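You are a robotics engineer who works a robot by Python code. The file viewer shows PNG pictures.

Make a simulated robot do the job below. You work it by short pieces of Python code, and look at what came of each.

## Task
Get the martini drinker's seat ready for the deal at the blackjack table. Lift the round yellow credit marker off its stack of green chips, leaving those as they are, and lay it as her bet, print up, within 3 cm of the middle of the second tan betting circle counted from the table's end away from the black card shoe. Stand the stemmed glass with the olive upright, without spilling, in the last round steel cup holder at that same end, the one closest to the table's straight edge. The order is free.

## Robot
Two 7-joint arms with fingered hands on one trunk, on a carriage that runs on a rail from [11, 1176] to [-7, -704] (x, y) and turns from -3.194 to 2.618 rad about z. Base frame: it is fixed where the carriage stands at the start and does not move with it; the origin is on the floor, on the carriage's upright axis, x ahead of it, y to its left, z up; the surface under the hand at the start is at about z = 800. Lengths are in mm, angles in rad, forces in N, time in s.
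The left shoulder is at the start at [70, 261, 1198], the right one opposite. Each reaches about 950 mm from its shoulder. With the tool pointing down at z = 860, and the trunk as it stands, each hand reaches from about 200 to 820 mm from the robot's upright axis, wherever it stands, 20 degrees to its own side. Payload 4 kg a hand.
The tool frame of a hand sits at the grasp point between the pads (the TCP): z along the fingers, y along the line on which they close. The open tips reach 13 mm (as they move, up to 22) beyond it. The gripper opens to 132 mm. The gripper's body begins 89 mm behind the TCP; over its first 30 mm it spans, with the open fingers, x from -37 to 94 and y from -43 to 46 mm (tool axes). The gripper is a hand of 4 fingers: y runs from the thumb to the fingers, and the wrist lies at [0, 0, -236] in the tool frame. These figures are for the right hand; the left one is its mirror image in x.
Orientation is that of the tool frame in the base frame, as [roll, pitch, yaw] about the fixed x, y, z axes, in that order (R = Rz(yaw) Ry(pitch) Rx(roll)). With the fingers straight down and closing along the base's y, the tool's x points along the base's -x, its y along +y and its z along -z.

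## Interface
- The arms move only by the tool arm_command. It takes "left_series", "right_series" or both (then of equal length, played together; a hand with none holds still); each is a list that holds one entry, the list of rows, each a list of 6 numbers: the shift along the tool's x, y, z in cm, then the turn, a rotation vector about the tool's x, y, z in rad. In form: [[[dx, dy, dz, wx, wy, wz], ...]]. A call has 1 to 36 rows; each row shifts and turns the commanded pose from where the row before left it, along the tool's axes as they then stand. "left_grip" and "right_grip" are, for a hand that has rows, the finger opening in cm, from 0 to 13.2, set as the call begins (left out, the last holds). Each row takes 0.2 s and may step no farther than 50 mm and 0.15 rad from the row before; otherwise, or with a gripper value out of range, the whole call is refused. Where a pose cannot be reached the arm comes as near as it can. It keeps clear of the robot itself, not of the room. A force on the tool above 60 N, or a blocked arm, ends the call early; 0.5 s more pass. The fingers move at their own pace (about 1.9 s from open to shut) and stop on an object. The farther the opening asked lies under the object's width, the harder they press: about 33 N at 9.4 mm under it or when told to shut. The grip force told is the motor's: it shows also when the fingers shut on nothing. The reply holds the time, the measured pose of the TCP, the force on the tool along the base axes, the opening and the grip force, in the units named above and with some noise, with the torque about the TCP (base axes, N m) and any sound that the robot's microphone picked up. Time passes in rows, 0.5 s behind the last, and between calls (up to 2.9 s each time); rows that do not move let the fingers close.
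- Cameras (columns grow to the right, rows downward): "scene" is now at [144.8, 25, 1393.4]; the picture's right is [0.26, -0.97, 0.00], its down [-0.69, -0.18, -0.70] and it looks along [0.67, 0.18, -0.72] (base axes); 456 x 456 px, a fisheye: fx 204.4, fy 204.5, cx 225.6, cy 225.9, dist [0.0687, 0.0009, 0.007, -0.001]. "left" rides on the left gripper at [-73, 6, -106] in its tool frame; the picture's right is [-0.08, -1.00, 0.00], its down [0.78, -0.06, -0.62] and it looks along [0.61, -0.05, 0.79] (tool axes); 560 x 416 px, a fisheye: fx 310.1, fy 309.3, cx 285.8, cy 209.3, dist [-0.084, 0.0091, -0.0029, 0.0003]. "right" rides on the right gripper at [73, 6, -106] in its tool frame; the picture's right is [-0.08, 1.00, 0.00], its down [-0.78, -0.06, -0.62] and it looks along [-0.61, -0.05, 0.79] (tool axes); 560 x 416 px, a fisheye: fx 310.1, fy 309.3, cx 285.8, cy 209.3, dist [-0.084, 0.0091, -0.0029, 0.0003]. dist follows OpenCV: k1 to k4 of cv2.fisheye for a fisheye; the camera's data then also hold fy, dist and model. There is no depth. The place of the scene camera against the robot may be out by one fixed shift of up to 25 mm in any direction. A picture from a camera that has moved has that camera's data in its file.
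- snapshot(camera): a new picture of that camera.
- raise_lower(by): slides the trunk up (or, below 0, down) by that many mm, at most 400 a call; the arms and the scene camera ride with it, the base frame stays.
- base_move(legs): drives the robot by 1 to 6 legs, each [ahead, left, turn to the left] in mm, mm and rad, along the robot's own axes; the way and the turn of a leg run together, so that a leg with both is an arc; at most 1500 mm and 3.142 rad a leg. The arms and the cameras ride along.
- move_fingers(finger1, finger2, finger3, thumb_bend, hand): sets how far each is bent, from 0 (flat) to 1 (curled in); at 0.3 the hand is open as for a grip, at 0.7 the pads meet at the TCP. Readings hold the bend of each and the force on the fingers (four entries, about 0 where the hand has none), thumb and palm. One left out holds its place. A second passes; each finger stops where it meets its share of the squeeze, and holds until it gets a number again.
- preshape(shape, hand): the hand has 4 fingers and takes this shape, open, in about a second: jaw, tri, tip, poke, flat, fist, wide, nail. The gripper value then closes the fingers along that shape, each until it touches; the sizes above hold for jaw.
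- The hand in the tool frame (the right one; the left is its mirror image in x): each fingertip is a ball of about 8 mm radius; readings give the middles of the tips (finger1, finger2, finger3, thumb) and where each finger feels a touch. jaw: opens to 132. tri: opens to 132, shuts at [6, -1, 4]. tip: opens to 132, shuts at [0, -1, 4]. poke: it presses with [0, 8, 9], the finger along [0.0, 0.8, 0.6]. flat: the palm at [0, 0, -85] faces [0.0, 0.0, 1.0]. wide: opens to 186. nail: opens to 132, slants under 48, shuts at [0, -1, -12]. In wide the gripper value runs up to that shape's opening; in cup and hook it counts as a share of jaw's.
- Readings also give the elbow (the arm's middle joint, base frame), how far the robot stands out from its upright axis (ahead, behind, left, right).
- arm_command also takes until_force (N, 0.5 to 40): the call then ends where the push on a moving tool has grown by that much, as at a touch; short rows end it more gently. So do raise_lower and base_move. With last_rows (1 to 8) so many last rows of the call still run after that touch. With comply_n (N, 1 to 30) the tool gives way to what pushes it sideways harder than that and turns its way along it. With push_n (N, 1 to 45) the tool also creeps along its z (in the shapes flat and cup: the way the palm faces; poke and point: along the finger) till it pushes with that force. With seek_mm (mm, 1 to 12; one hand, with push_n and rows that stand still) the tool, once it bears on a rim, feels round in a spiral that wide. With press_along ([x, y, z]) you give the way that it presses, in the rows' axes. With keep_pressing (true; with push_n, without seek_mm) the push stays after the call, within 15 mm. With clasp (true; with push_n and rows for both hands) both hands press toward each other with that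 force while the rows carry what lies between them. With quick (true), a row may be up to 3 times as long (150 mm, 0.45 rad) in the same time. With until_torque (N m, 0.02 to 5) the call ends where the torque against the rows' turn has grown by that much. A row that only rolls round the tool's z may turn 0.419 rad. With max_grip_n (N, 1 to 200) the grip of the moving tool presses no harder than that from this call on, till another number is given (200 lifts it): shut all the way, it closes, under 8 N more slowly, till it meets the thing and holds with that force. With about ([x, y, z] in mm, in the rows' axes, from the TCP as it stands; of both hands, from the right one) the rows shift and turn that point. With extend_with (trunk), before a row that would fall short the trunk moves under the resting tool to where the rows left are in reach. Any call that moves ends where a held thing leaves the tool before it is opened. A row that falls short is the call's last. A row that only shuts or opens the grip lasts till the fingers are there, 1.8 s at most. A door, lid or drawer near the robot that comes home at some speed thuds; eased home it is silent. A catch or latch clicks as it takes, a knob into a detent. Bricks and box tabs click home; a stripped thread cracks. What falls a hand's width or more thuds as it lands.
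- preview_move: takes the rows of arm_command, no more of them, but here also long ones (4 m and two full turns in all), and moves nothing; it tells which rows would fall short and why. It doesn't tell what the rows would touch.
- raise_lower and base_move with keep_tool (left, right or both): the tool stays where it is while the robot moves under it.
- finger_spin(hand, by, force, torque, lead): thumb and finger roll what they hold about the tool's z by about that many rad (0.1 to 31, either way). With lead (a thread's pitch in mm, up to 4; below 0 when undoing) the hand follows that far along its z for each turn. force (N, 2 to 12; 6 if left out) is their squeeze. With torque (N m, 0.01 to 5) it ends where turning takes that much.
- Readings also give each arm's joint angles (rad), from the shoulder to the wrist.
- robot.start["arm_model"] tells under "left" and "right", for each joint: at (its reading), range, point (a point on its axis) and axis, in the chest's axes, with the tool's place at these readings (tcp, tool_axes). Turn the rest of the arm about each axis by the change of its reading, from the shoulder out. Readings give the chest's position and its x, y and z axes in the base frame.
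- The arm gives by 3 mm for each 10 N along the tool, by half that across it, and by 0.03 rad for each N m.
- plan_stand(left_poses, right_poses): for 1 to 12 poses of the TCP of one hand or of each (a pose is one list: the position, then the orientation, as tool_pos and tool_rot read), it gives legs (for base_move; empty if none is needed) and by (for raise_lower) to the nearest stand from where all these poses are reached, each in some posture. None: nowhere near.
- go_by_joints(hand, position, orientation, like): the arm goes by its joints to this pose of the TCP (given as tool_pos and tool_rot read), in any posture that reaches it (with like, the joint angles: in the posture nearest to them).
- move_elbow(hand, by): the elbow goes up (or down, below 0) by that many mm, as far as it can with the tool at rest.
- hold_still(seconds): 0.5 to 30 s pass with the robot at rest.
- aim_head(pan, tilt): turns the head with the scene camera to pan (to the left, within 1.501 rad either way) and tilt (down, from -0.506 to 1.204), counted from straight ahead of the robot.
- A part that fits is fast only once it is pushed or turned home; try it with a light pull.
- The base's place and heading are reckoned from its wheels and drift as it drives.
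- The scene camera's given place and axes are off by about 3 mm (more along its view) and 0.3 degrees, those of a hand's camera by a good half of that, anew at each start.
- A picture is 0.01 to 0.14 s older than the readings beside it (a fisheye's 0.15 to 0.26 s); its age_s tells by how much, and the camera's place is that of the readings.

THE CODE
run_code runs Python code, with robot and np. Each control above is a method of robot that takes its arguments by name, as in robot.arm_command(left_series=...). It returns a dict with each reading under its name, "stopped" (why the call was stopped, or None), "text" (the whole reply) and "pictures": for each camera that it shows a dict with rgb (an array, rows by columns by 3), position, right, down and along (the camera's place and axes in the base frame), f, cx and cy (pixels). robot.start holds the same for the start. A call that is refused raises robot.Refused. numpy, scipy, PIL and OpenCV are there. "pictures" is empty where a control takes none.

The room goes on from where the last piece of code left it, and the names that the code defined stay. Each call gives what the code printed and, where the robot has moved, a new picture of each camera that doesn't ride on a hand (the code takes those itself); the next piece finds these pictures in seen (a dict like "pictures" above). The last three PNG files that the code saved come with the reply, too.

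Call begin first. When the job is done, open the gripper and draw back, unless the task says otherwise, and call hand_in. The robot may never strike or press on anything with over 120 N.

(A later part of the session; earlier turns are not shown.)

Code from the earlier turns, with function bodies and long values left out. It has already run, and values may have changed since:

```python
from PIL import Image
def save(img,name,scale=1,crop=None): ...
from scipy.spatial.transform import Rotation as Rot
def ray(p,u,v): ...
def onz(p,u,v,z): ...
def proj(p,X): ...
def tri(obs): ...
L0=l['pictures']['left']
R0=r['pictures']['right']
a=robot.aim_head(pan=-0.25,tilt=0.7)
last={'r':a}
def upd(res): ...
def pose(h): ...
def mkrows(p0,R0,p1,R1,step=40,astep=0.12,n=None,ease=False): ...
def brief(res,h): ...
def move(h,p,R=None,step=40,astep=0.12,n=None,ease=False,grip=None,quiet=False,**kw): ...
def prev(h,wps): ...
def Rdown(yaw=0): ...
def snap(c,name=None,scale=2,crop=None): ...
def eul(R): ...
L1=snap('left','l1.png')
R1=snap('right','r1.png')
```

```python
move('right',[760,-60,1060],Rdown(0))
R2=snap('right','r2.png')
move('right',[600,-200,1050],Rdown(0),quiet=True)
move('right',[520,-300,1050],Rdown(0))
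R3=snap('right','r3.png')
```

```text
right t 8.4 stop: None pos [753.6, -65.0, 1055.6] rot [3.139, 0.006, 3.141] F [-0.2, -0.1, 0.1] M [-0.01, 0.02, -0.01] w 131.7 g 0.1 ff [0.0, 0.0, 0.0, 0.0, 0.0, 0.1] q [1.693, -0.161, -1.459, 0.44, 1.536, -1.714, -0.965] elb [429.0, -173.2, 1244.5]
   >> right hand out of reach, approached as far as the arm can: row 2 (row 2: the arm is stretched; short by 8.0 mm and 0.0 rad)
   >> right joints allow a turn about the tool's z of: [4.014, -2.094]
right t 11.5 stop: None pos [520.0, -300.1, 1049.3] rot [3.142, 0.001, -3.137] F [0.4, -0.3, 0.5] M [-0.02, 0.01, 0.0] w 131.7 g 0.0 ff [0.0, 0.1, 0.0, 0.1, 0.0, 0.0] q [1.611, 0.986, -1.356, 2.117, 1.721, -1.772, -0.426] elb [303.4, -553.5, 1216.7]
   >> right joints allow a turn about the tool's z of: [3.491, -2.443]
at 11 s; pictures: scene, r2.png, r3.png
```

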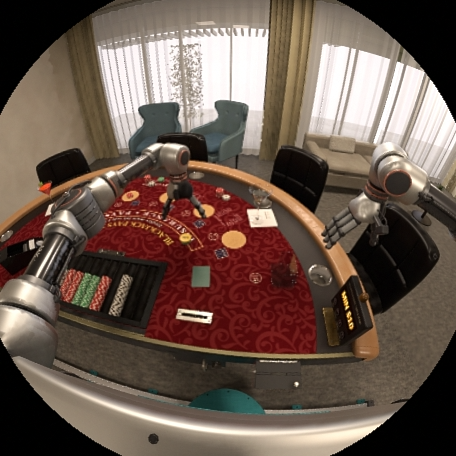

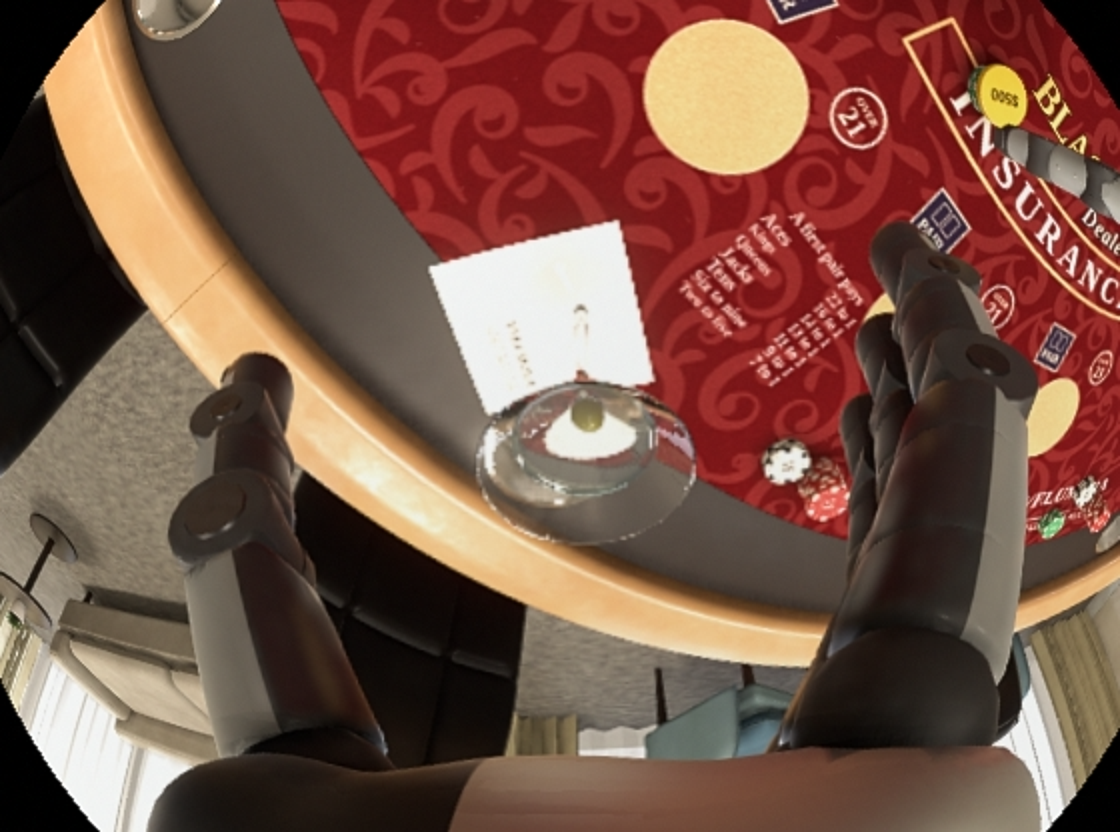

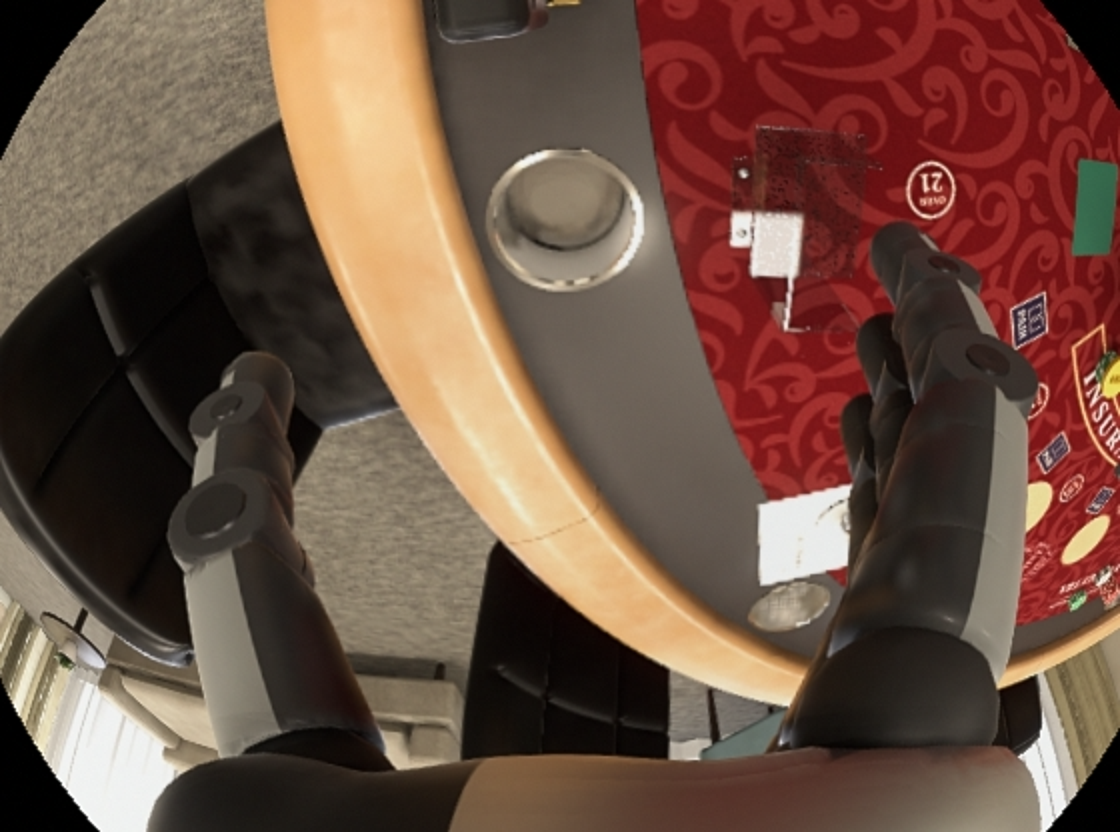

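```python
from scipy.optimize import least_squares
from PIL import ImageDraw
def fitcirc(obs,x0,fixz=None):
    def res(x):
        z=x[2] if fixz is None else fixz
        out=[]
        for p,pts in obs:
            for u,v in pts:
                X=onz(p,u,v,z); out.append(np.hypot(X[0]-x[0],X[1]-x[1])-x[3])
        if fixz is not None: out.append(x[2]-fixz)
        return out
    s=least_squares(res,x0); return s.x, np.std(s.fun)
def circ(c,n=72):
    t=np.linspace(0,2*np.pi,n); return np.stack([c[0]+c[3]*np.cos(t),c[1]+c[3]*np.sin(t),c[2]+0*t],1)
def overlay(p,circs,name,scale,crop,pts=()):
    im=Image.fromarray(p['rgb']).crop(crop); im=im.resize((int(im.width*scale),int(im.height*scale)),Image.BICUBIC)
    d=ImageDraw.Draw(im)
    cols=['cyan','magenta','lime','blue','red','orange']
    for i,c in enumerate(circs):
        for u,v in proj(p,circ(c)):
            x=(u+0.5-crop[0])*scale;y=(v+0.5-crop[1])*scale; d.ellipse([x-1.2,y-1.2,x+1.2,y+1.2],fill=cols[i%6])
    for X in pts:
        u,v=proj(p,X)[0]; x=(u+0.5-crop[0])*scale;y=(v+0.5-crop[1])*scale; d.line([x-6,y,x+6,y],fill='cyan'); d.line([x,y-6,x,y+6],fill='cyan')
    if name: im.save(name)
    return im
def Z(pts,scale,ox=0,oy=0): return [(u/scale+ox-0.5,v/scale+oy-0.5) for u,v in pts]
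def hcat(ims,name):
    W=sum(i.width for i in ims);H=max(i.height for i in ims);o=Image.new('RGB',(W,H));x=0
    for i in ims:o.paste(i,(x,0));x+=i.width
    o.save(name)
rim1=Z([(262,890),(300,965),(400,1025),(530,1048),(680,1025),(810,955),(876,850),(840,765),(720,695),(600,686),(450,710),(330,775)],6,230,150)
rim2=Z([(476,467),(500,515),(585,544),(660,521),(696,462),(660,402),(585,381),(510,408)],2)
g,e=fitcirc([(R1,rim1),(R2,rim2)],[863,-66,970,55]);print('rim',g,e)
h3=Z([(487,220),(565,149),(646,220),(566,292),(510,170),(622,169),(622,270),(510,271)],2)
h0=Z([(150,160),(310,315),(497,130),(200,275),(440,260),(200,45)],5,150,0)
h1=Z([(143,58),(180,105),(259,22),(230,82),(160,10)],2)
hc,e=fitcirc([(R3,h3),(R0,h0),(R1,h1)],[578,-308,797,45]);print('holder',hc,e)
b3=Z([(506,198),(565,251),(622,198),(525,235),(605,235)],2)
b0=Z([(248,135),(355,258),(478,130),(370,18),(285,225),(440,225)],5,150,0)
hb,e=fitcirc([(R3,b3),(R0,b0)],[578,-308,750,40]);print('holder bottom',hb,e)
hcat([overlay(R1,[g],None,4,(250,170,400,340)),overlay(R2,[g],None,4,(220,120,370,290))],'a.png')
hcat([overlay(R3,[hc,hb],None,6,(230,60,340,160)),overlay(R0,[hc,hb],None,6,(165,0,265,100))],'b.png')
print('foot',tri([(R1,630/2-.5,403/2-.5),(R0,777/2-.5,405/2-.5),(R2,581/2-.5,310/2-.5)]))
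print('napkin corner',tri([(R1,478/2-.5,360/2-.5),(R0,664/2-.5,369/2-.5),(R2,429/2-.5,268/2-.5),(R3,757/2-.5,504/2-.5)]))
print('21',tri([(R3,931/2-.5,190/2-.5),(R0,803/2-.5,14/2-.5)]))
print('ins corner',tri([(R1,957/2-.5,133/2-.5),(R0,1016/2-.5,206/2-.5),(R2,904/2-.5,40/2-.5),(L1,724/2-.5,288/2-.5),(L0,741/2-.5,26/2-.5)]))
```

```text
rim [869.2 -67.  964.1  49. ] 0.541305478469883
holder [ 573.8 -308.8  800.8   47.6] 1.362590639478263
holder bottom [ 573.1 -308.3  751.2   37.9] 2.362126946240802
foot (array([867.4, -66.9, 811.8]), [0.5, 1.8, 2.0])
napkin corner (array([ 834.6, -163.3,  796.8]), [1.1, 2.4, 2.1, 1.8])
21 (array([547.2, -57.8, 796.9]), [0.6, 0.6])
ins corner (array([677.8, 155.6, 796.6]), [0.8, 3.2, 0.7, 3.2, 1.2])
at 11 s; pictures: a.png, b.png
```

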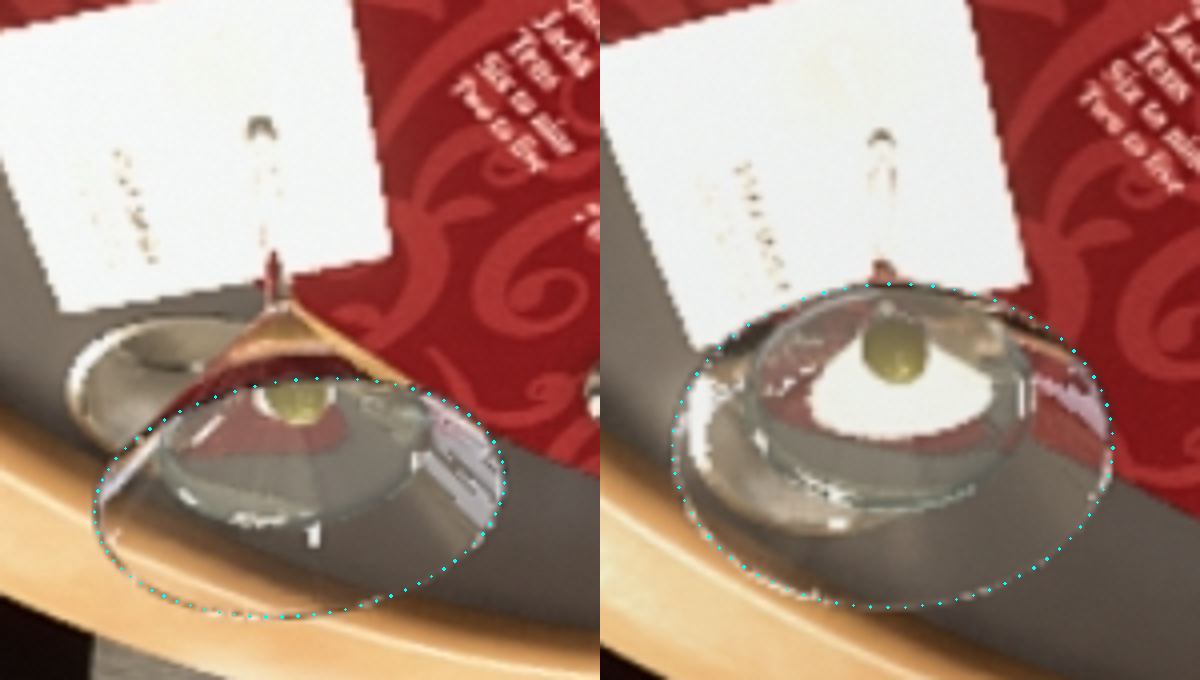

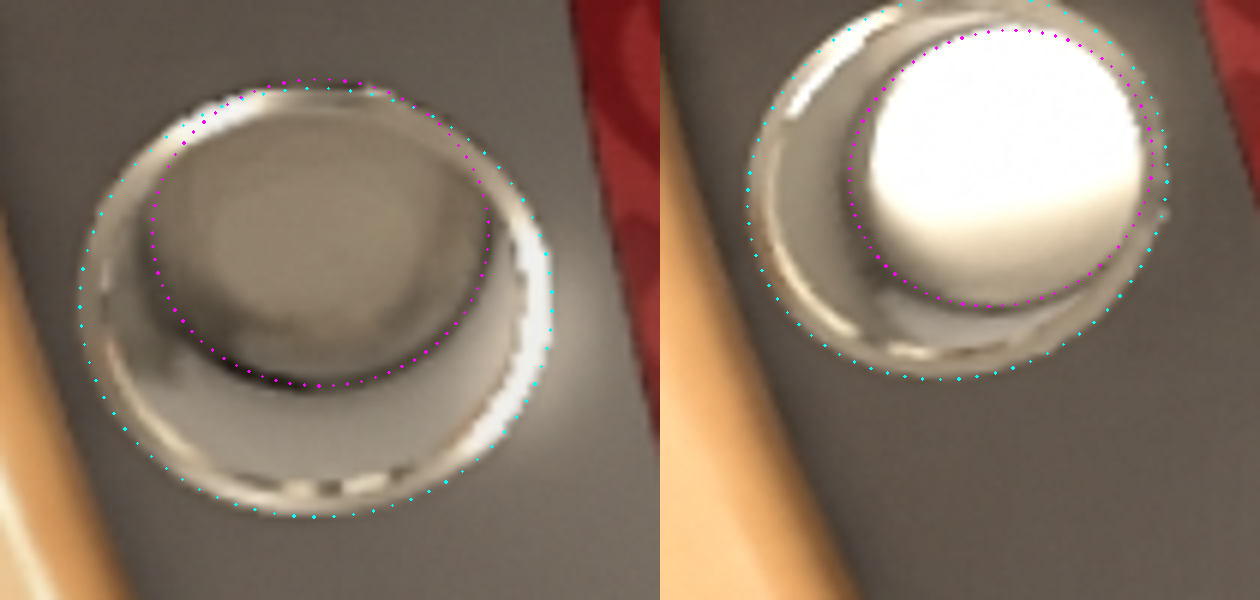

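```python
prev('right',[([440,-280,1050],Rdown(-0.9))])
move('right',[440,-280,1050],Rdown(-0.9))
R4=snap('right','r4.png')
S3=snap('scene','s3.png',6,(240,220,400,380))
print('cabinet',onz(L0,450/2,690/2,0))
```

```text
every row is in reach
right fingertips at the last pose, as now bent (base frame): [[483.0, -214.0, 1046.0], [497.0, -232.0, 1046.0], [512.0, -251.0, 1046.0], [380.0, -325.0, 1048.0]]
right t 13.6 stop: None pos [438.5, -278.4, 1049.7] rot [-3.139, 0.001, 2.233] F [-0.5, -0.2, 0.6] M [0.0, -0.02, 0.01] w 131.7 g 0.0 ff [0.0, 0.0, 0.0, 0.1, 0.1, 0.0] q [1.682, 1.07, -1.374, 2.386, 1.829, -1.737, 0.679] elb [275.2, -575.8, 1225.9]
   >> right joints allow a turn about the tool's z of: [2.269, -3.665]
cabinet [-1737.4   582.8     0. ]
at 14 s; pictures: scene, r4.png, s3.png
```

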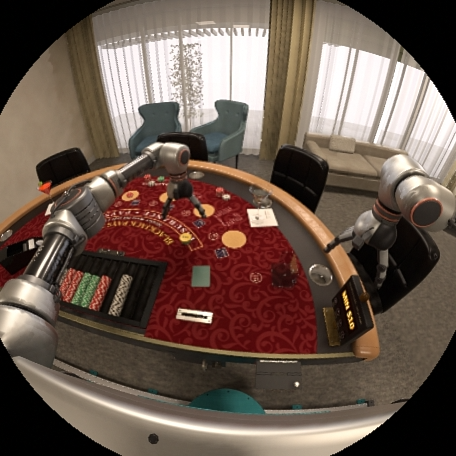

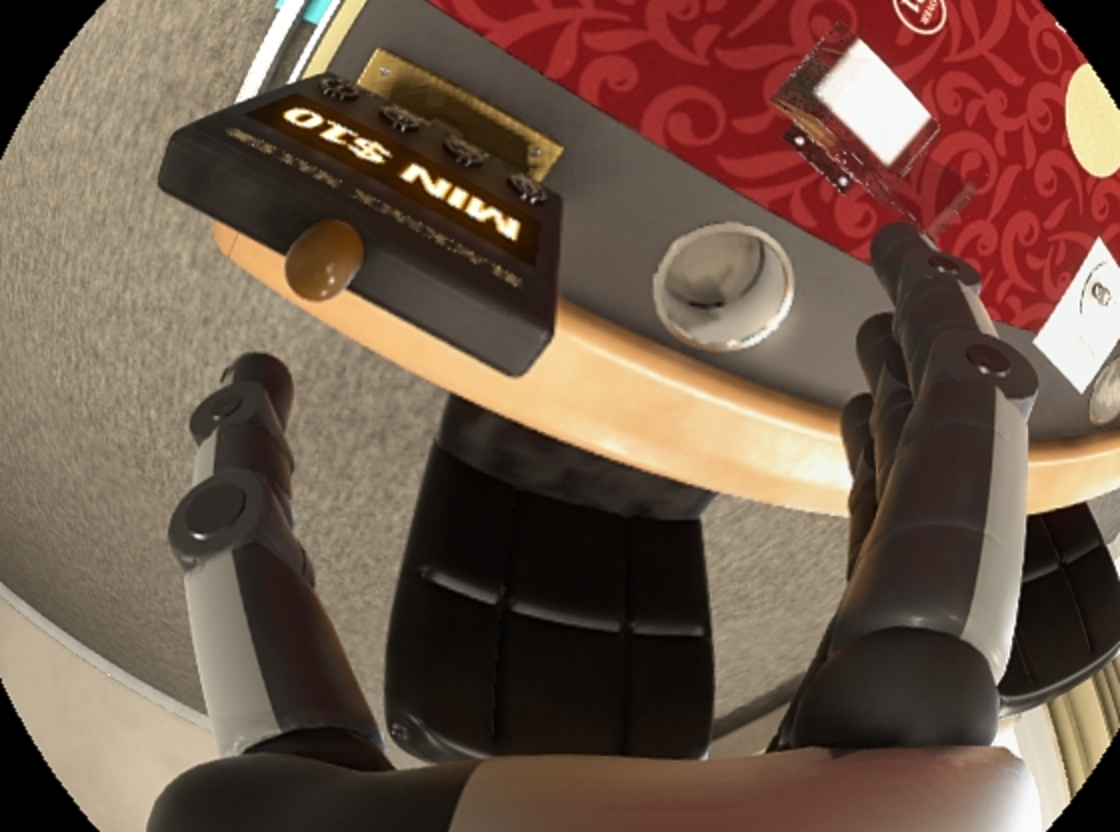

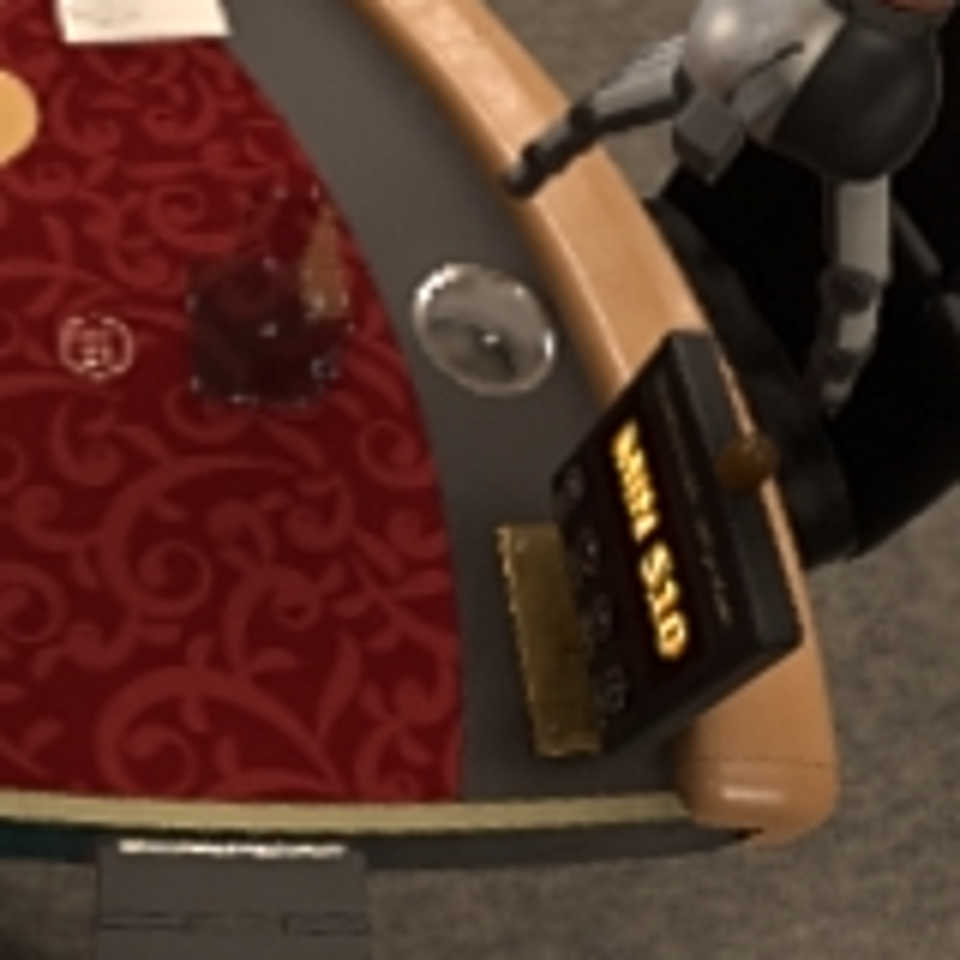

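```python
def s3(u,v): return (S3,u/6+240-.5,v/6+220-.5)
def h(p,u,v): return (p,u/2-.5,v/2-.5)
print('knob',tri([s3(745,463),h(R4,324,260)]))
print('sign far top',tri([s3(710,333),h(R4,520,377)]))
print('sign near top',tri([s3(802,640),h(R4,158,185)]))
print('discard top corner',tri([s3(320,187),h(R3,785,330),h(R0,620,112)]))
print('chair corner',tri([h(R4,398,732),h(R3,185,657),h(R0,103,555)]))
h4=Z([(653,290),(735,222),(795,285),(720,352),(675,242),(777,240),(775,330),(672,332)],2)
hc,e=fitcirc([(R3,h3),(R0,h0),(R1,h1),(R4,h4)],[578,-308,797,45]);print('holder',hc,e)
for P in ([[700,232,830]+eul(Rdown(-1.0)),[890,187,810]+eul(Rdown(-1.0)),[868,-67,950]+eul(Rdown(-1.0)),[868,-67,1030]+eul(Rdown(-1.0)),[574,-309,900]+eul(Rdown(-1.0)),[574,-309,1030]+eul(Rdown(-1.0))],):
    print(robot.plan_stand(left_poses=P)['text'])
```

```text
knob (array([ 372.7, -311.4,  988.1]), [6.6, 6.6])
sign far top (array([ 455.5, -334.9,  960.6]), [5.1, 5.1])
sign near top (array([ 298.3, -318.5,  982. ]), [6.6, 6.6])
discard top corner (array([ 619.3, -186.1,  860.4]), [5.7, 2.0, 6.3])
chair corner (array([ 449.2, -221.9, 1183.8]), [57.1, 55.0, 104.8])
holder [ 573.8 -307.6  802.1   47.7] 1.5256156419123192
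legs: [[0.0, 0.0, -1.047]]
by: 0.0
at 14 s; pictures: scene
```

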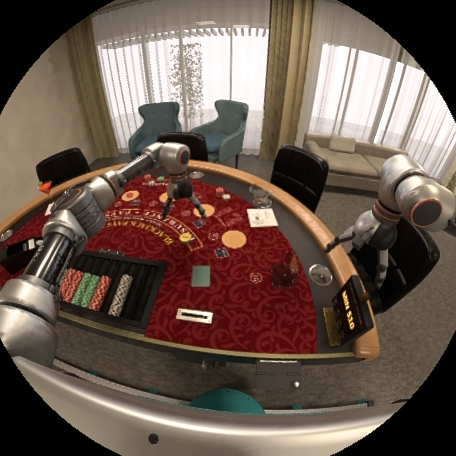

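```python
res=upd(robot.raise_lower(by=90)); brief(res,'left')
move('left',[640,226,1020],Rdown(-0.5))
res=upd(robot.base_move(legs=[[0,0,-1.05]],keep_tool='left')); print(res['text'])
upd(robot.aim_head(pan=1.05,tilt=0.75));
```

```text
left t 15.2 stop: None pos [719.8, 223.5, 1020.3] rot [-3.141, -0.002, -3.14] F [-0.3, 0.8, 0.3] M [0.02, -0.02, 0.0] w 132.1 g 0.1 ff [0.0, 0.0, 0.0, 0.0, 0.0, 0.0] q [1.47, 0.398, -1.415, 0.782, -1.719, 1.587, -1.197] elb [423.3, 378.3, 1256.0]
left t 16.7 stop: None pos [638.2, 229.4, 1020.2] rot [-3.14, 0.003, 2.635] F [-0.6, -0.1, -0.1] M [-0.02, 0.03, 0.01] w 132.1 g 0.0 ff [0.1, 0.0, 0.0, 0.0, 0.1, 0.1] q [1.44, 0.614, -1.426, 1.248, -1.693, 1.597, -1.454] elb [388.4, 452.2, 1250.5]
   >> left joints allow a turn about the tool's z of: [1.396, -4.363]
time_s: 25.5
left_tool_pos: [639.6, 229.3, 1020.8]
left_tool_rot: [-3.138, 0.001, 2.635]
left_wrist_force: [-0.8, 0.4, 0.1]
left_moment: [-0.02, 0.03, 0.0]
left_gripper_width: 132.1
left_grasp_force: 0.0
left_shape: jaw
left_bend: [0.3, 0.3, 0.3, 0.3]
left_finger forces: [0.1, 0.1, 0.0, 0.0, 0.0, 0.0]
left_fingertips: [[-22.9, 74.3, 4.9], [-0.2, 74.1, 4.5], [22.1, 74.2, 5.0], [-0.5, -75.7, 4.0]]
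left_joint angles: [1.316, 2.388, -1.639, 1.885, -1.463, 1.283, -1.552]
left_elbow: [382.4, 416.3, 1347.3]
right_tool_pos: [-24.2, -518.9, 1140.3]
right_tool_rot: [-3.134, -0.001, 1.186]
right_wrist_force: [-0.2, 0.2, -0.7]
right_moment: [0.0, 0.0, 0.02]
right_gripper_width: 131.7
right_grasp_force: 0.0
right_shape: jaw
right_bend: [0.3, 0.3, 0.3, 0.3]
right_finger forces: [0.0, 0.1, 0.0, 0.1, 0.1, 0.0]
right_fingertips: [[23.2, 74.3, 5.6], [-0.1, 74.1, 6.1], [-23.3, 74.0, 5.3], [0.3, -75.0, 3.9]]
right_joint angles: [1.684, 1.07, -1.372, 2.382, 1.833, -1.738, 0.675]
right_elbow: [-360.9, -523.3, 1315.9]
trunk travel left (down, up): [-764.0, 176.0]
robot x, y, heading: [-0.8, -4.2, -1.045]
stands out: [850.0, 1258.0, 806.0, 643.0]
chest position: [0.4, 0.3, 1286.9]
chest axes: [[0.4972, -0.8676, 0.0], [0.8676, 0.4972, 0.0], [-0.0001, 0.0, 1.0]]
head pan, tilt: [0.099, 0.75]
at 27 s; pictures: scene
```

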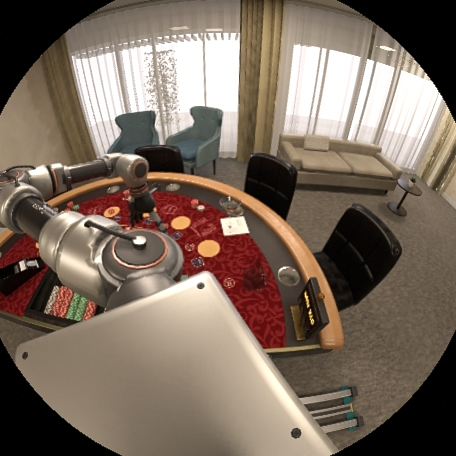

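```python
def grip(h,w,n=1,**kw):
    res=upd(robot.arm_command(**{h+'_series':[[[0,0,0,0,0,0]]*n],h+'_grip':w},**kw)); return res
move('left',[700,232,930],Rdown(-0.5))
for w in (10.0,7.0,6.0,4.7,4.0):
    res=grip('left',w,2); print('jaw',w,res['left_gripper_width'],res['left_fingertips'],res['left_bend'])
L2=snap('left','l2.png')
upd(robot.preshape(shape='tri',hand='left'))
for w in (7.0,6.0,4.7,4.0):
    res=grip('left',w,2); print('tri',w,res['left_gripper_width'],res['left_fingertips'],res['left_bend'])
L3=snap('left','l3.png')
```

```text
left t 28.3 stop: None pos [699.0, 231.2, 930.6] rot [3.141, -0.003, 2.644] F [0.4, 0.8, -0.3] M [-0.01, -0.01, -0.02] w 132.1 g 0.0 ff [0.0, 0.1, 0.1, 0.0, 0.1, 0.0] q [1.405, 2.178, -1.888, 1.623, -1.494, 1.119, -1.604] elb [446.3, 392.1, 1311.9]
   >> left joints allow a turn about the tool's z of: [1.396, -6.283]
jaw 10.0 100.0 [[-22.4, 57.4, 5.5], [-0.5, 57.6, 6.1], [23.1, 58.5, 5.8], [0.6, -58.4, 3.5]] [0.4, 0.4, 0.4, 0.4]
jaw 7.0 69.5 [[-23.8, 43.1, 4.8], [0.2, 44.0, 5.0], [23.3, 43.3, 5.1], [0.4, -43.8, 4.0]] [0.49, 0.49, 0.49, 0.49]
jaw 6.0 59.3 [[-22.6, 38.4, 5.0], [0.6, 38.0, 4.5], [23.1, 38.8, 5.1], [0.1, -39.2, 3.2]] [0.52, 0.52, 0.52, 0.52]
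jaw 4.7 46.8 [[-23.8, 30.8, 5.6], [0.4, 31.5, 5.0], [22.6, 31.2, 5.7], [-0.4, -33.1, 3.3]] [0.56, 0.56, 0.56, 0.56]
jaw 4.0 40.0 [[-23.2, 27.6, 5.8], [-0.1, 28.2, 4.5], [24.2, 27.7, 5.1], [-0.3, -28.7, 3.6]] [0.58, 0.58, 0.58, 0.58]
tri 7.0 71.0 [[-23.6, 43.3, 6.0], [-0.1, 42.9, 5.1], [22.2, 101.4, -12.7], [-0.6, -44.5, 4.2]] [0.49, 0.49, 0.01, 0.48]
tri 6.0 59.0 [[-22.8, 36.4, 5.2], [-0.6, 37.6, 4.8], [22.7, 99.0, -9.0], [0.2, -39.0, 3.7]] [0.52, 0.52, 0.03, 0.52]
tri 4.7 47.5 [[-22.6, 32.2, 5.0], [0.4, 31.2, 5.2], [23.1, 98.4, -8.1], [-0.2, -33.1, 2.5]] [0.56, 0.56, 0.04, 0.56]
tri 4.0 40.7 [[-22.5, 26.9, 5.4], [0.1, 27.3, 5.4], [23.1, 98.4, -8.1], [-0.3, -29.4, 3.1]] [0.58, 0.58, 0.05, 0.58]
at 41 s; pictures: scene, l2.png, l3.png
```

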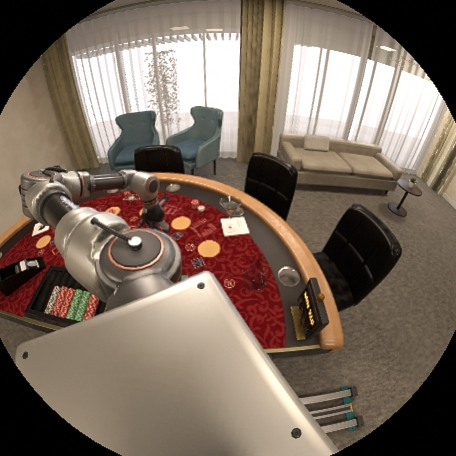

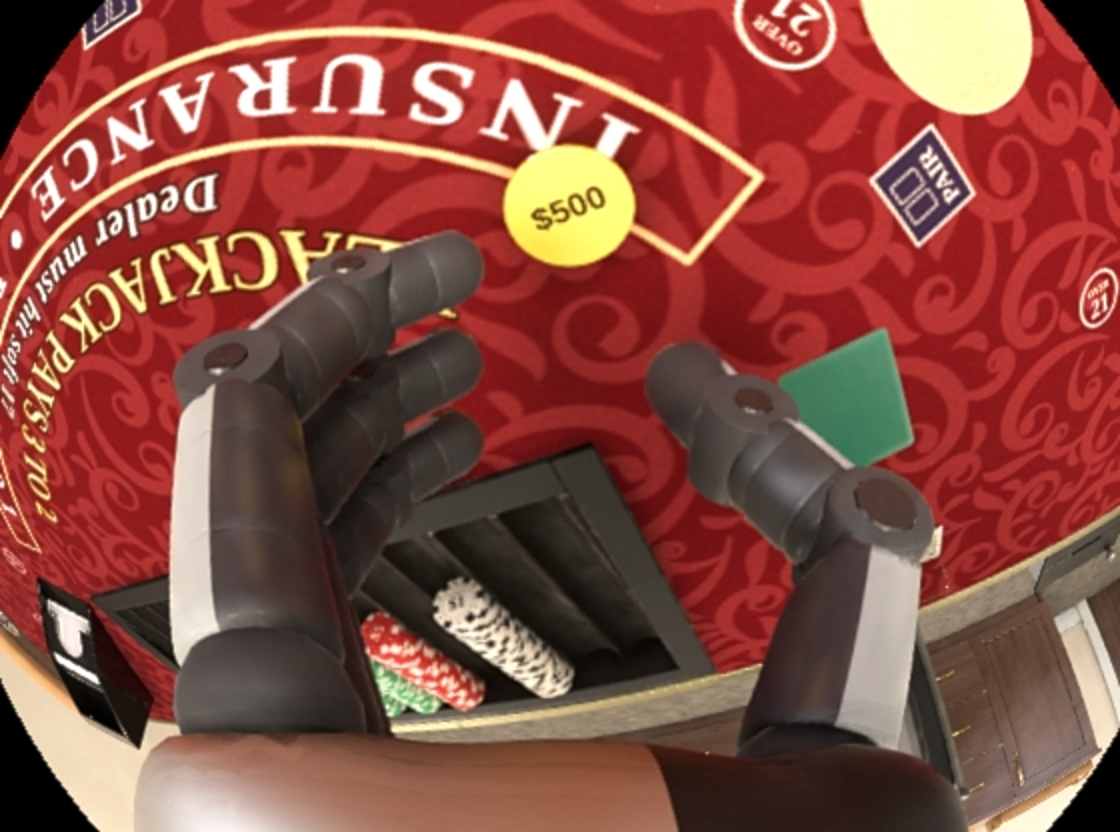

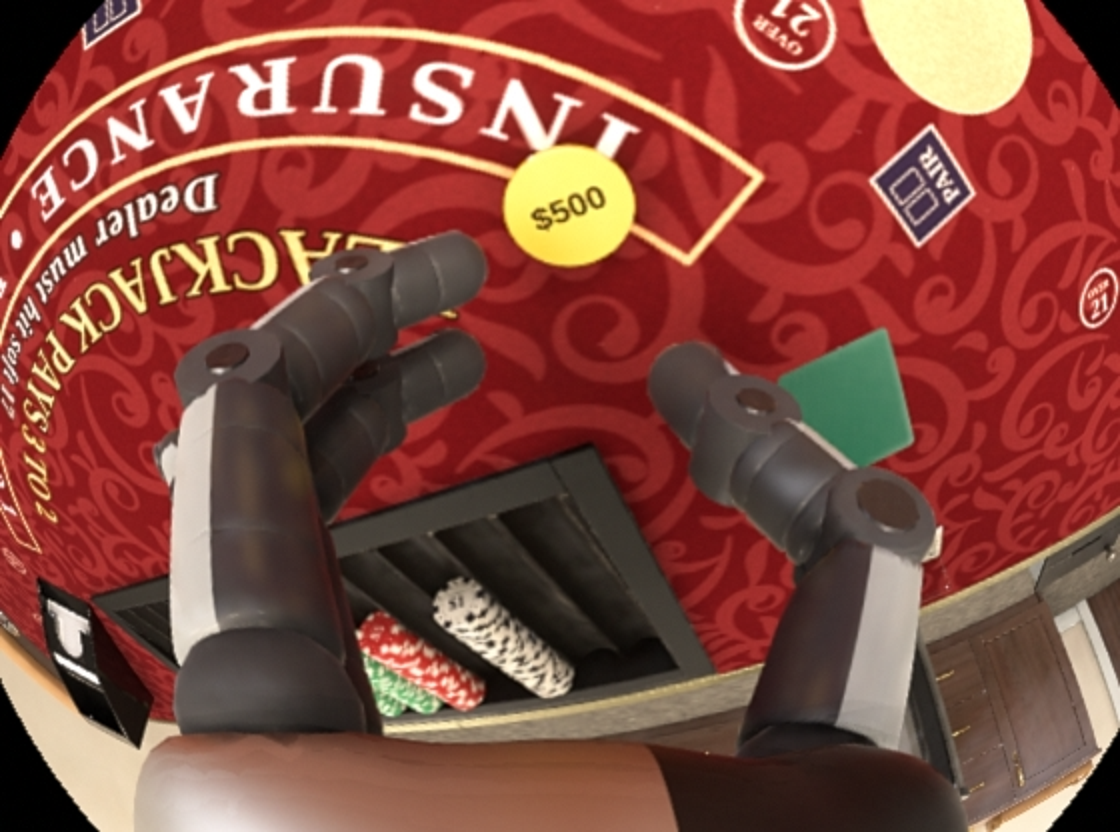

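```python
upd(robot.preshape(shape='jaw',hand='left'))
MV=[]
def settle(h='left',n=2): return upd(robot.arm_command(**{h+'_series':[[[0]*6]*n]}))
for yaw,off,z in [(-1.5,0,865),(-0.5,0,865),(0.5,0,865),(1.5,0,865),(1.5,110,850)]:
    R=Rdown(yaw); p=np.array([700,232,z])-R[:,0]*off
    move('left',p,R,step=30,quiet=True); res=settle(); brief(res,'left')
    MV.append(snap('left'))
ims=[]
for p in MV:
    u,v=proj(p,[700,232,815])[0]; u=int(u);v=int(v)
    ims.append(overlay(p,[],None,4,(u-70,v-60,u+70,v+60)))
hcat(ims[:3],'a.png');hcat(ims[3:],'b.png'); save(MV[-1],'c.png',2)
```

```text
left t 44.9 stop: None pos [700.7, 232.4, 866.0] rot [-3.139, -0.001, 1.641] F [-0.3, -0.2, 0.6] M [0.0, 0.01, 0.02] w 131.5 g 0.0 ff [0.0, 0.0, 0.1, 0.0, 0.1, 0.0] q [1.484, 2.114, -2.079, 1.545, -1.501, 0.993, -2.623] elb [464.0, 382.3, 1281.0]
   >> left joints allow a turn about the tool's z of: [0.349, -6.283]
left t 47.5 stop: None pos [699.0, 232.3, 862.3] rot [3.141, -0.001, 2.641] F [-0.4, 0.5, -0.2] M [-0.04, 0.0, 0.02] w 131.5 g 0.0 ff [0.0, 0.0, 0.1, 0.0, 0.0, 0.0] q [1.429, 2.101, -2.07, 1.55, -1.468, 0.955, -1.628] elb [469.4, 379.6, 1284.0]
   >> left joints allow a turn about the tool's z of: [1.396, -4.712]
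left t 50.2 stop: None pos [701.5, 231.2, 866.5] rot [-3.141, -0.004, -2.642] F [-0.3, 0.4, 0.6] M [0.01, -0.01, -0.01] w 131.5 g 0.0 ff [0.0, 0.0, 0.0, 0.1, 0.0, 0.0] q [1.431, 2.093, -2.084, 1.538, -1.456, 0.941, -0.63] elb [474.6, 376.6, 1293.1]
   >> left joints allow a turn about the tool's z of: [2.269, -3.665]
left t 52.8 stop: None pos [698.8, 232.3, 864.3] rot [-3.137, -0.001, -1.641] F [-0.6, -0.4, -0.6] M [-0.01, -0.02, -0.02] w 131.5 g 0.1 ff [0.0, 0.0, 0.0, 0.0, 0.0, 0.0] q [1.347, 2.082, -2.058, 1.553, -1.419, 0.888, 0.37] elb [478.5, 375.5, 1304.5]
   >> left joints allow a turn about the tool's z of: [3.316, -2.618]
left t 54.6 stop: None pos [708.4, 342.0, 849.7] rot [-3.139, 0.001, -1.641] F [-0.7, -0.3, 0.0] M [0.03, 0.0, 0.04] w 131.5 g 0.1 ff [0.0, 0.0, 0.1, 0.0, 0.0, 0.0] q [1.511, 2.171, -2.229, 1.297, -1.304, 0.904, 0.002] elb [444.7, 392.1, 1281.9]
   >> left joints allow a turn about the tool's z of: [2.967, -4.538]
at 55 s; pictures: scene, a.png, b.png, c.png
```

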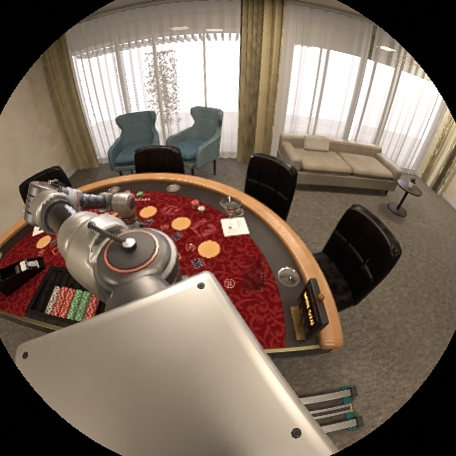

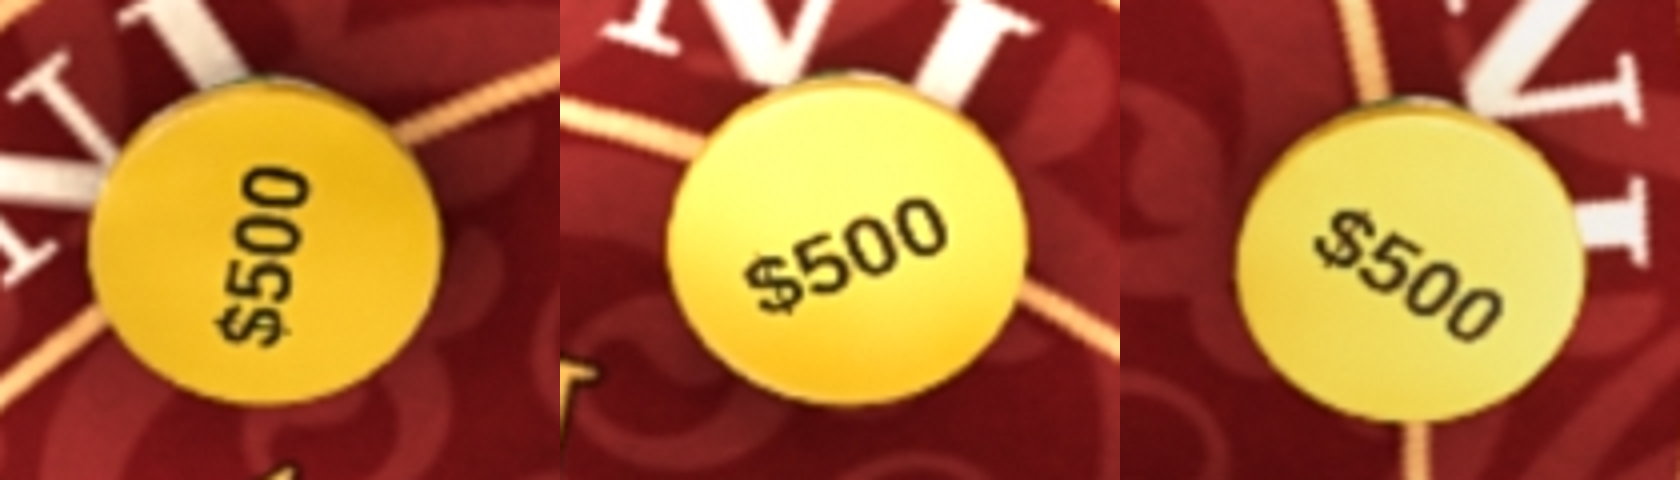

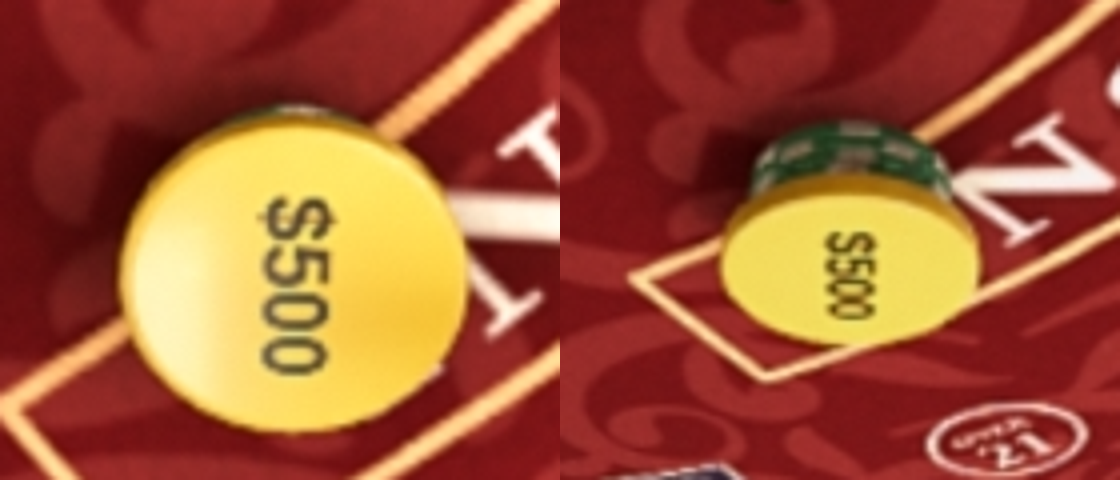

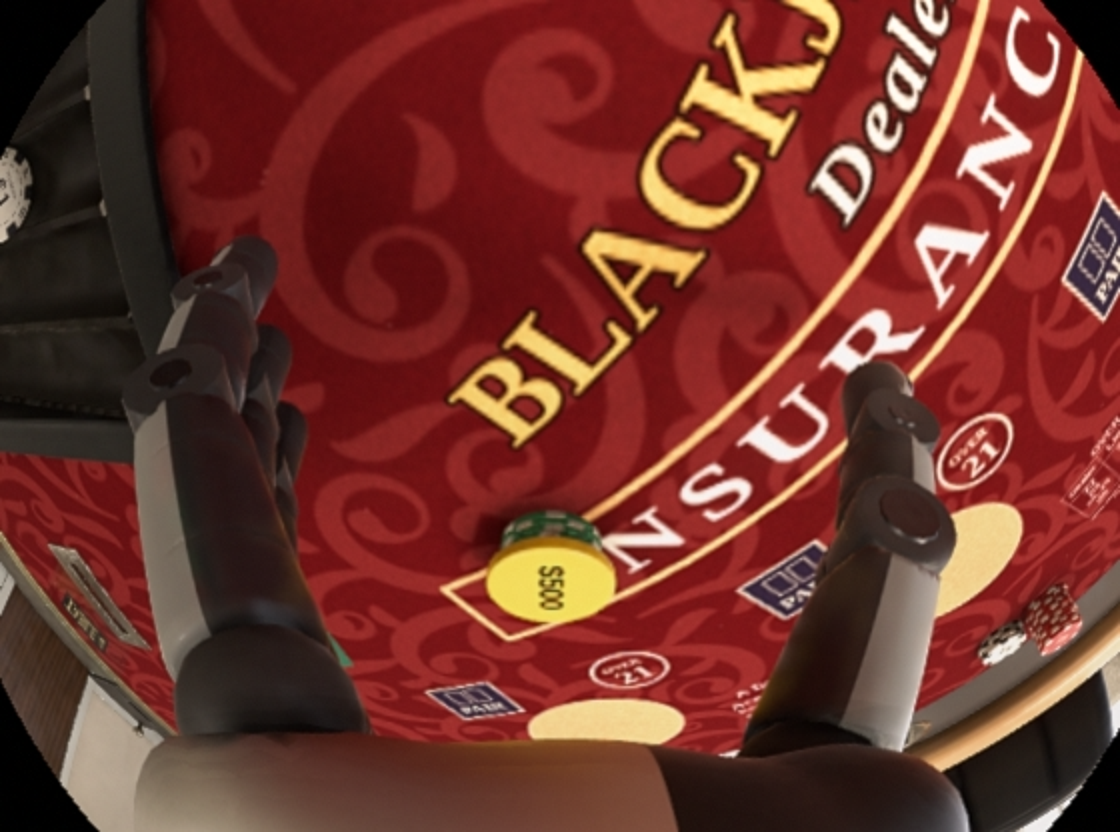

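```python
from scipy.ndimage import map_coordinates
def yedge(p,c):
    # radial search of yellow outline about projected centre
    im=p['rgb'].astype(float); u0,v0=proj(p,c)[0]
    score=im[...,1]-im[...,2]*1.0   # green minus blue: high on yellow
    pts=[]
    for a in np.linspace(0,2*np.pi,72,endpoint=False):
        rr=np.arange(12,80,0.25); s=map_coordinates(score,[v0+rr*np.sin(a),u0+rr*np.cos(a)],order=1)
        idx=np.where(s>50)[0]
        if len(idx)==0: continue
        # first long drop
        k=None
        for i in range(4,len(s)-24):
            if s[i]>50 and (s[i+1:i+24]<=50).all(): k=i;break
        if k is None: continue
        pts.append((a,u0+rr[k]*np.cos(a),v0+rr[k]*np.sin(a)))
    return np.array(pts)
E=[yedge(p,[700,233,820]) for p in MV]
def mres(x,views):
    out=[]
    for i in views:
        for a,u,v in E[i]:
            if abs(np.sin(a))<0.25: continue
            z=x[2] if np.sin(a)>0 else x[2]-x[4]
            X=onz(MV[i],u,v,z); out.append(np.hypot(X[0]-x[0],X[1]-x[1])-x[3])
    return np.array(out)
s=least_squares(mres,[700,233,820,23,5],args=(range(5),),loss='soft_l1',f_scale=0.3); print(s.x,np.median(abs(s.fun))); mk=s.x
for i in range(5):
    t=least_squares(lambda y:mres([y[0],y[1],mk[2],y[2],mk[4]],[i]),[700,233,23],loss='soft_l1',f_scale=0.3); print(i,t.x,np.median(abs(t.fun)))
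ims=[]
for p in MV:
    u,v=proj(p,[700,232,815])[0]; u=int(u);v=int(v)
    ims.append(overlay(p,[mk[:4],[mk[0],mk[1],mk[2]-mk[4],mk[3]],[mk[0],mk[1],799,19.5]],None,5,(u-55,v-55,u+55,v+55)))
hcat(ims[:3],'a.png');hcat(ims[3:],'b.png')
print('ins corner',tri([h(MV[4],510,640),h(L2,764,178)]), tri([h(MV[4],440,589),h(L2,690,265)]))
print('c2',onz(MV[4],965/2,555/2,799))
```

```text
[701.6 230.4 823.3  23.4   6.6] 0.7726754970753476
0 [703.1 230.6  23.4] 0.09348899487021889
1 [701.7 230.9  23.5] 0.12011800943372286
2 [699.3 230.2  23.6] 0.10692996155449919
3 [701.4 229.2  23.3] 0.13420149539923187
4 [701.6 231.4  22.9] 0.16366966208494382
ins corner (array([679.1, 154.1, 798.5]), [0.5, 0.5]) (array([651.9, 196.9, 799.1]), [0.0, 0.0])
c2 [911.9 202.2 799. ]
at 55 s; pictures: a.png, b.png
```

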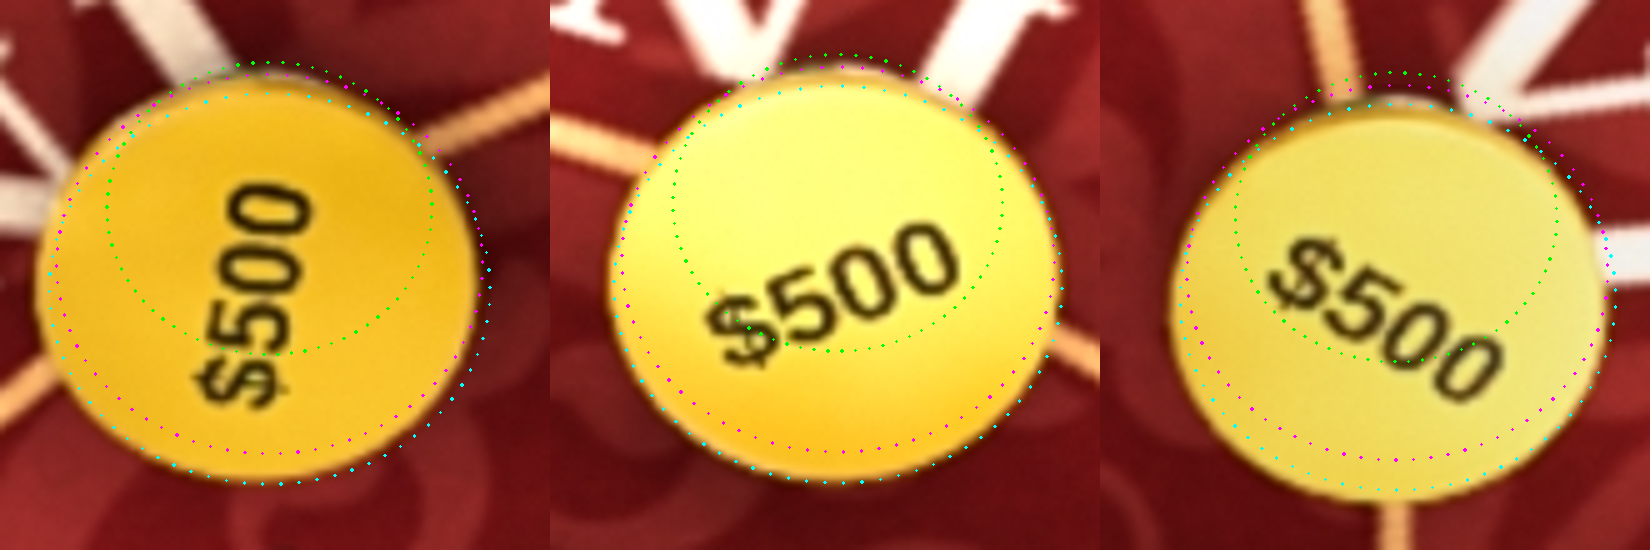

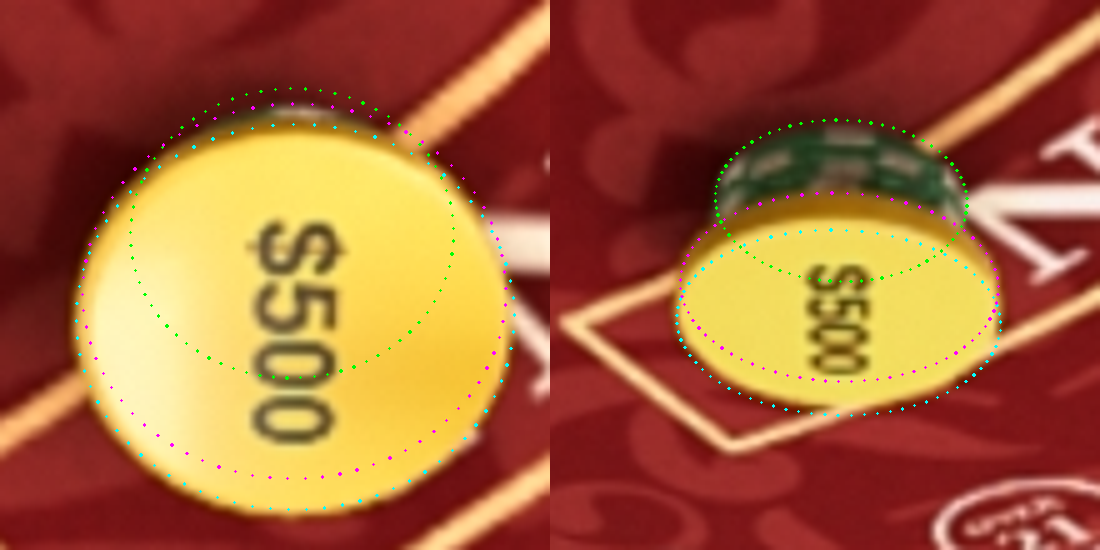

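```python
move('left',[706,330,885],quiet=True)
move('left',[701.5,230.3,885],Rdown(-0.5),quiet=True)
grip('left',10.0,2)
move('left',[701.5,230.3,830],Rdown(-0.5),step=15,quiet=True); res=settle(); brief(res,'left')
p0,_=pose('left')
res=upd(robot.arm_command(left_series=[[[0,0,0.1,0,0,0]]*26],until_force=2.0)); brief(res,'left')
res=settle(n=3); brief(res,'left'); print(res['left_fingertips'])
T0=snap('left','l.png')
```

```text
left t 62.5 stop: None pos [701.7, 229.0, 829.5] rot [-3.137, -0.002, 2.641] F [0.0, -0.9, -0.1] M [0.0, -0.03, -0.02] w 99.2 g 0.1 ff [0.1, 0.0, 0.0, 0.1, 0.0, 0.1] q [1.506, 2.046, -2.218, 1.48, -1.45, 0.874, -1.642] elb [483.8, 368.9, 1276.6]
   >> left joints allow a turn about the tool's z of: [1.222, -4.712]
left t 66.7 stop: stopped in row 18 (left hand): the force on the tool changed by as much as was asked; the commanded pose now lies on the row's line, as far along as the tool got pos [700.5, 230.0, 814.4] rot [-3.14, 0.001, 2.641] F [0.3, -0.2, -0.6] M [-0.03, 0.0, 0.03] w 98.9 g 0.0 ff [0.1, 0.0, 0.1, 0.0, 0.0, 0.1] q [1.527, 2.019, -2.283, 1.456, -1.436, 0.829, -1.646] elb [490.8, 362.5, 1274.3]
   >> left joints allow a turn about the tool's z of: [1.222, -4.712]
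   >> stopped in row 18 (left hand): the force on the tool changed by as much as was asked; the commanded pose now lies on the row's line, as far along as the tool got
left t 67.4 stop: None pos [700.6, 229.9, 814.3] rot [-3.14, 0.001, 2.641] F [-0.4, -0.1, -0.3] M [-0.02, -0.02, 0.0] w 98.9 g 0.0 ff [0.1, 0.0, 0.0, 0.0, 0.0, 0.1] q [1.527, 2.019, -2.283, 1.456, -1.436, 0.829, -1.646] elb [490.8, 362.5, 1274.3]
   >> left joints allow a turn about the tool's z of: [1.222, -4.712]
[[-23.4, 57.7, 5.1], [-0.1, 57.3, 4.3], [23.0, 57.9, 6.4], [-0.3, -61.1, 3.4]]
at 67 s; pictures: scene, l.png
```

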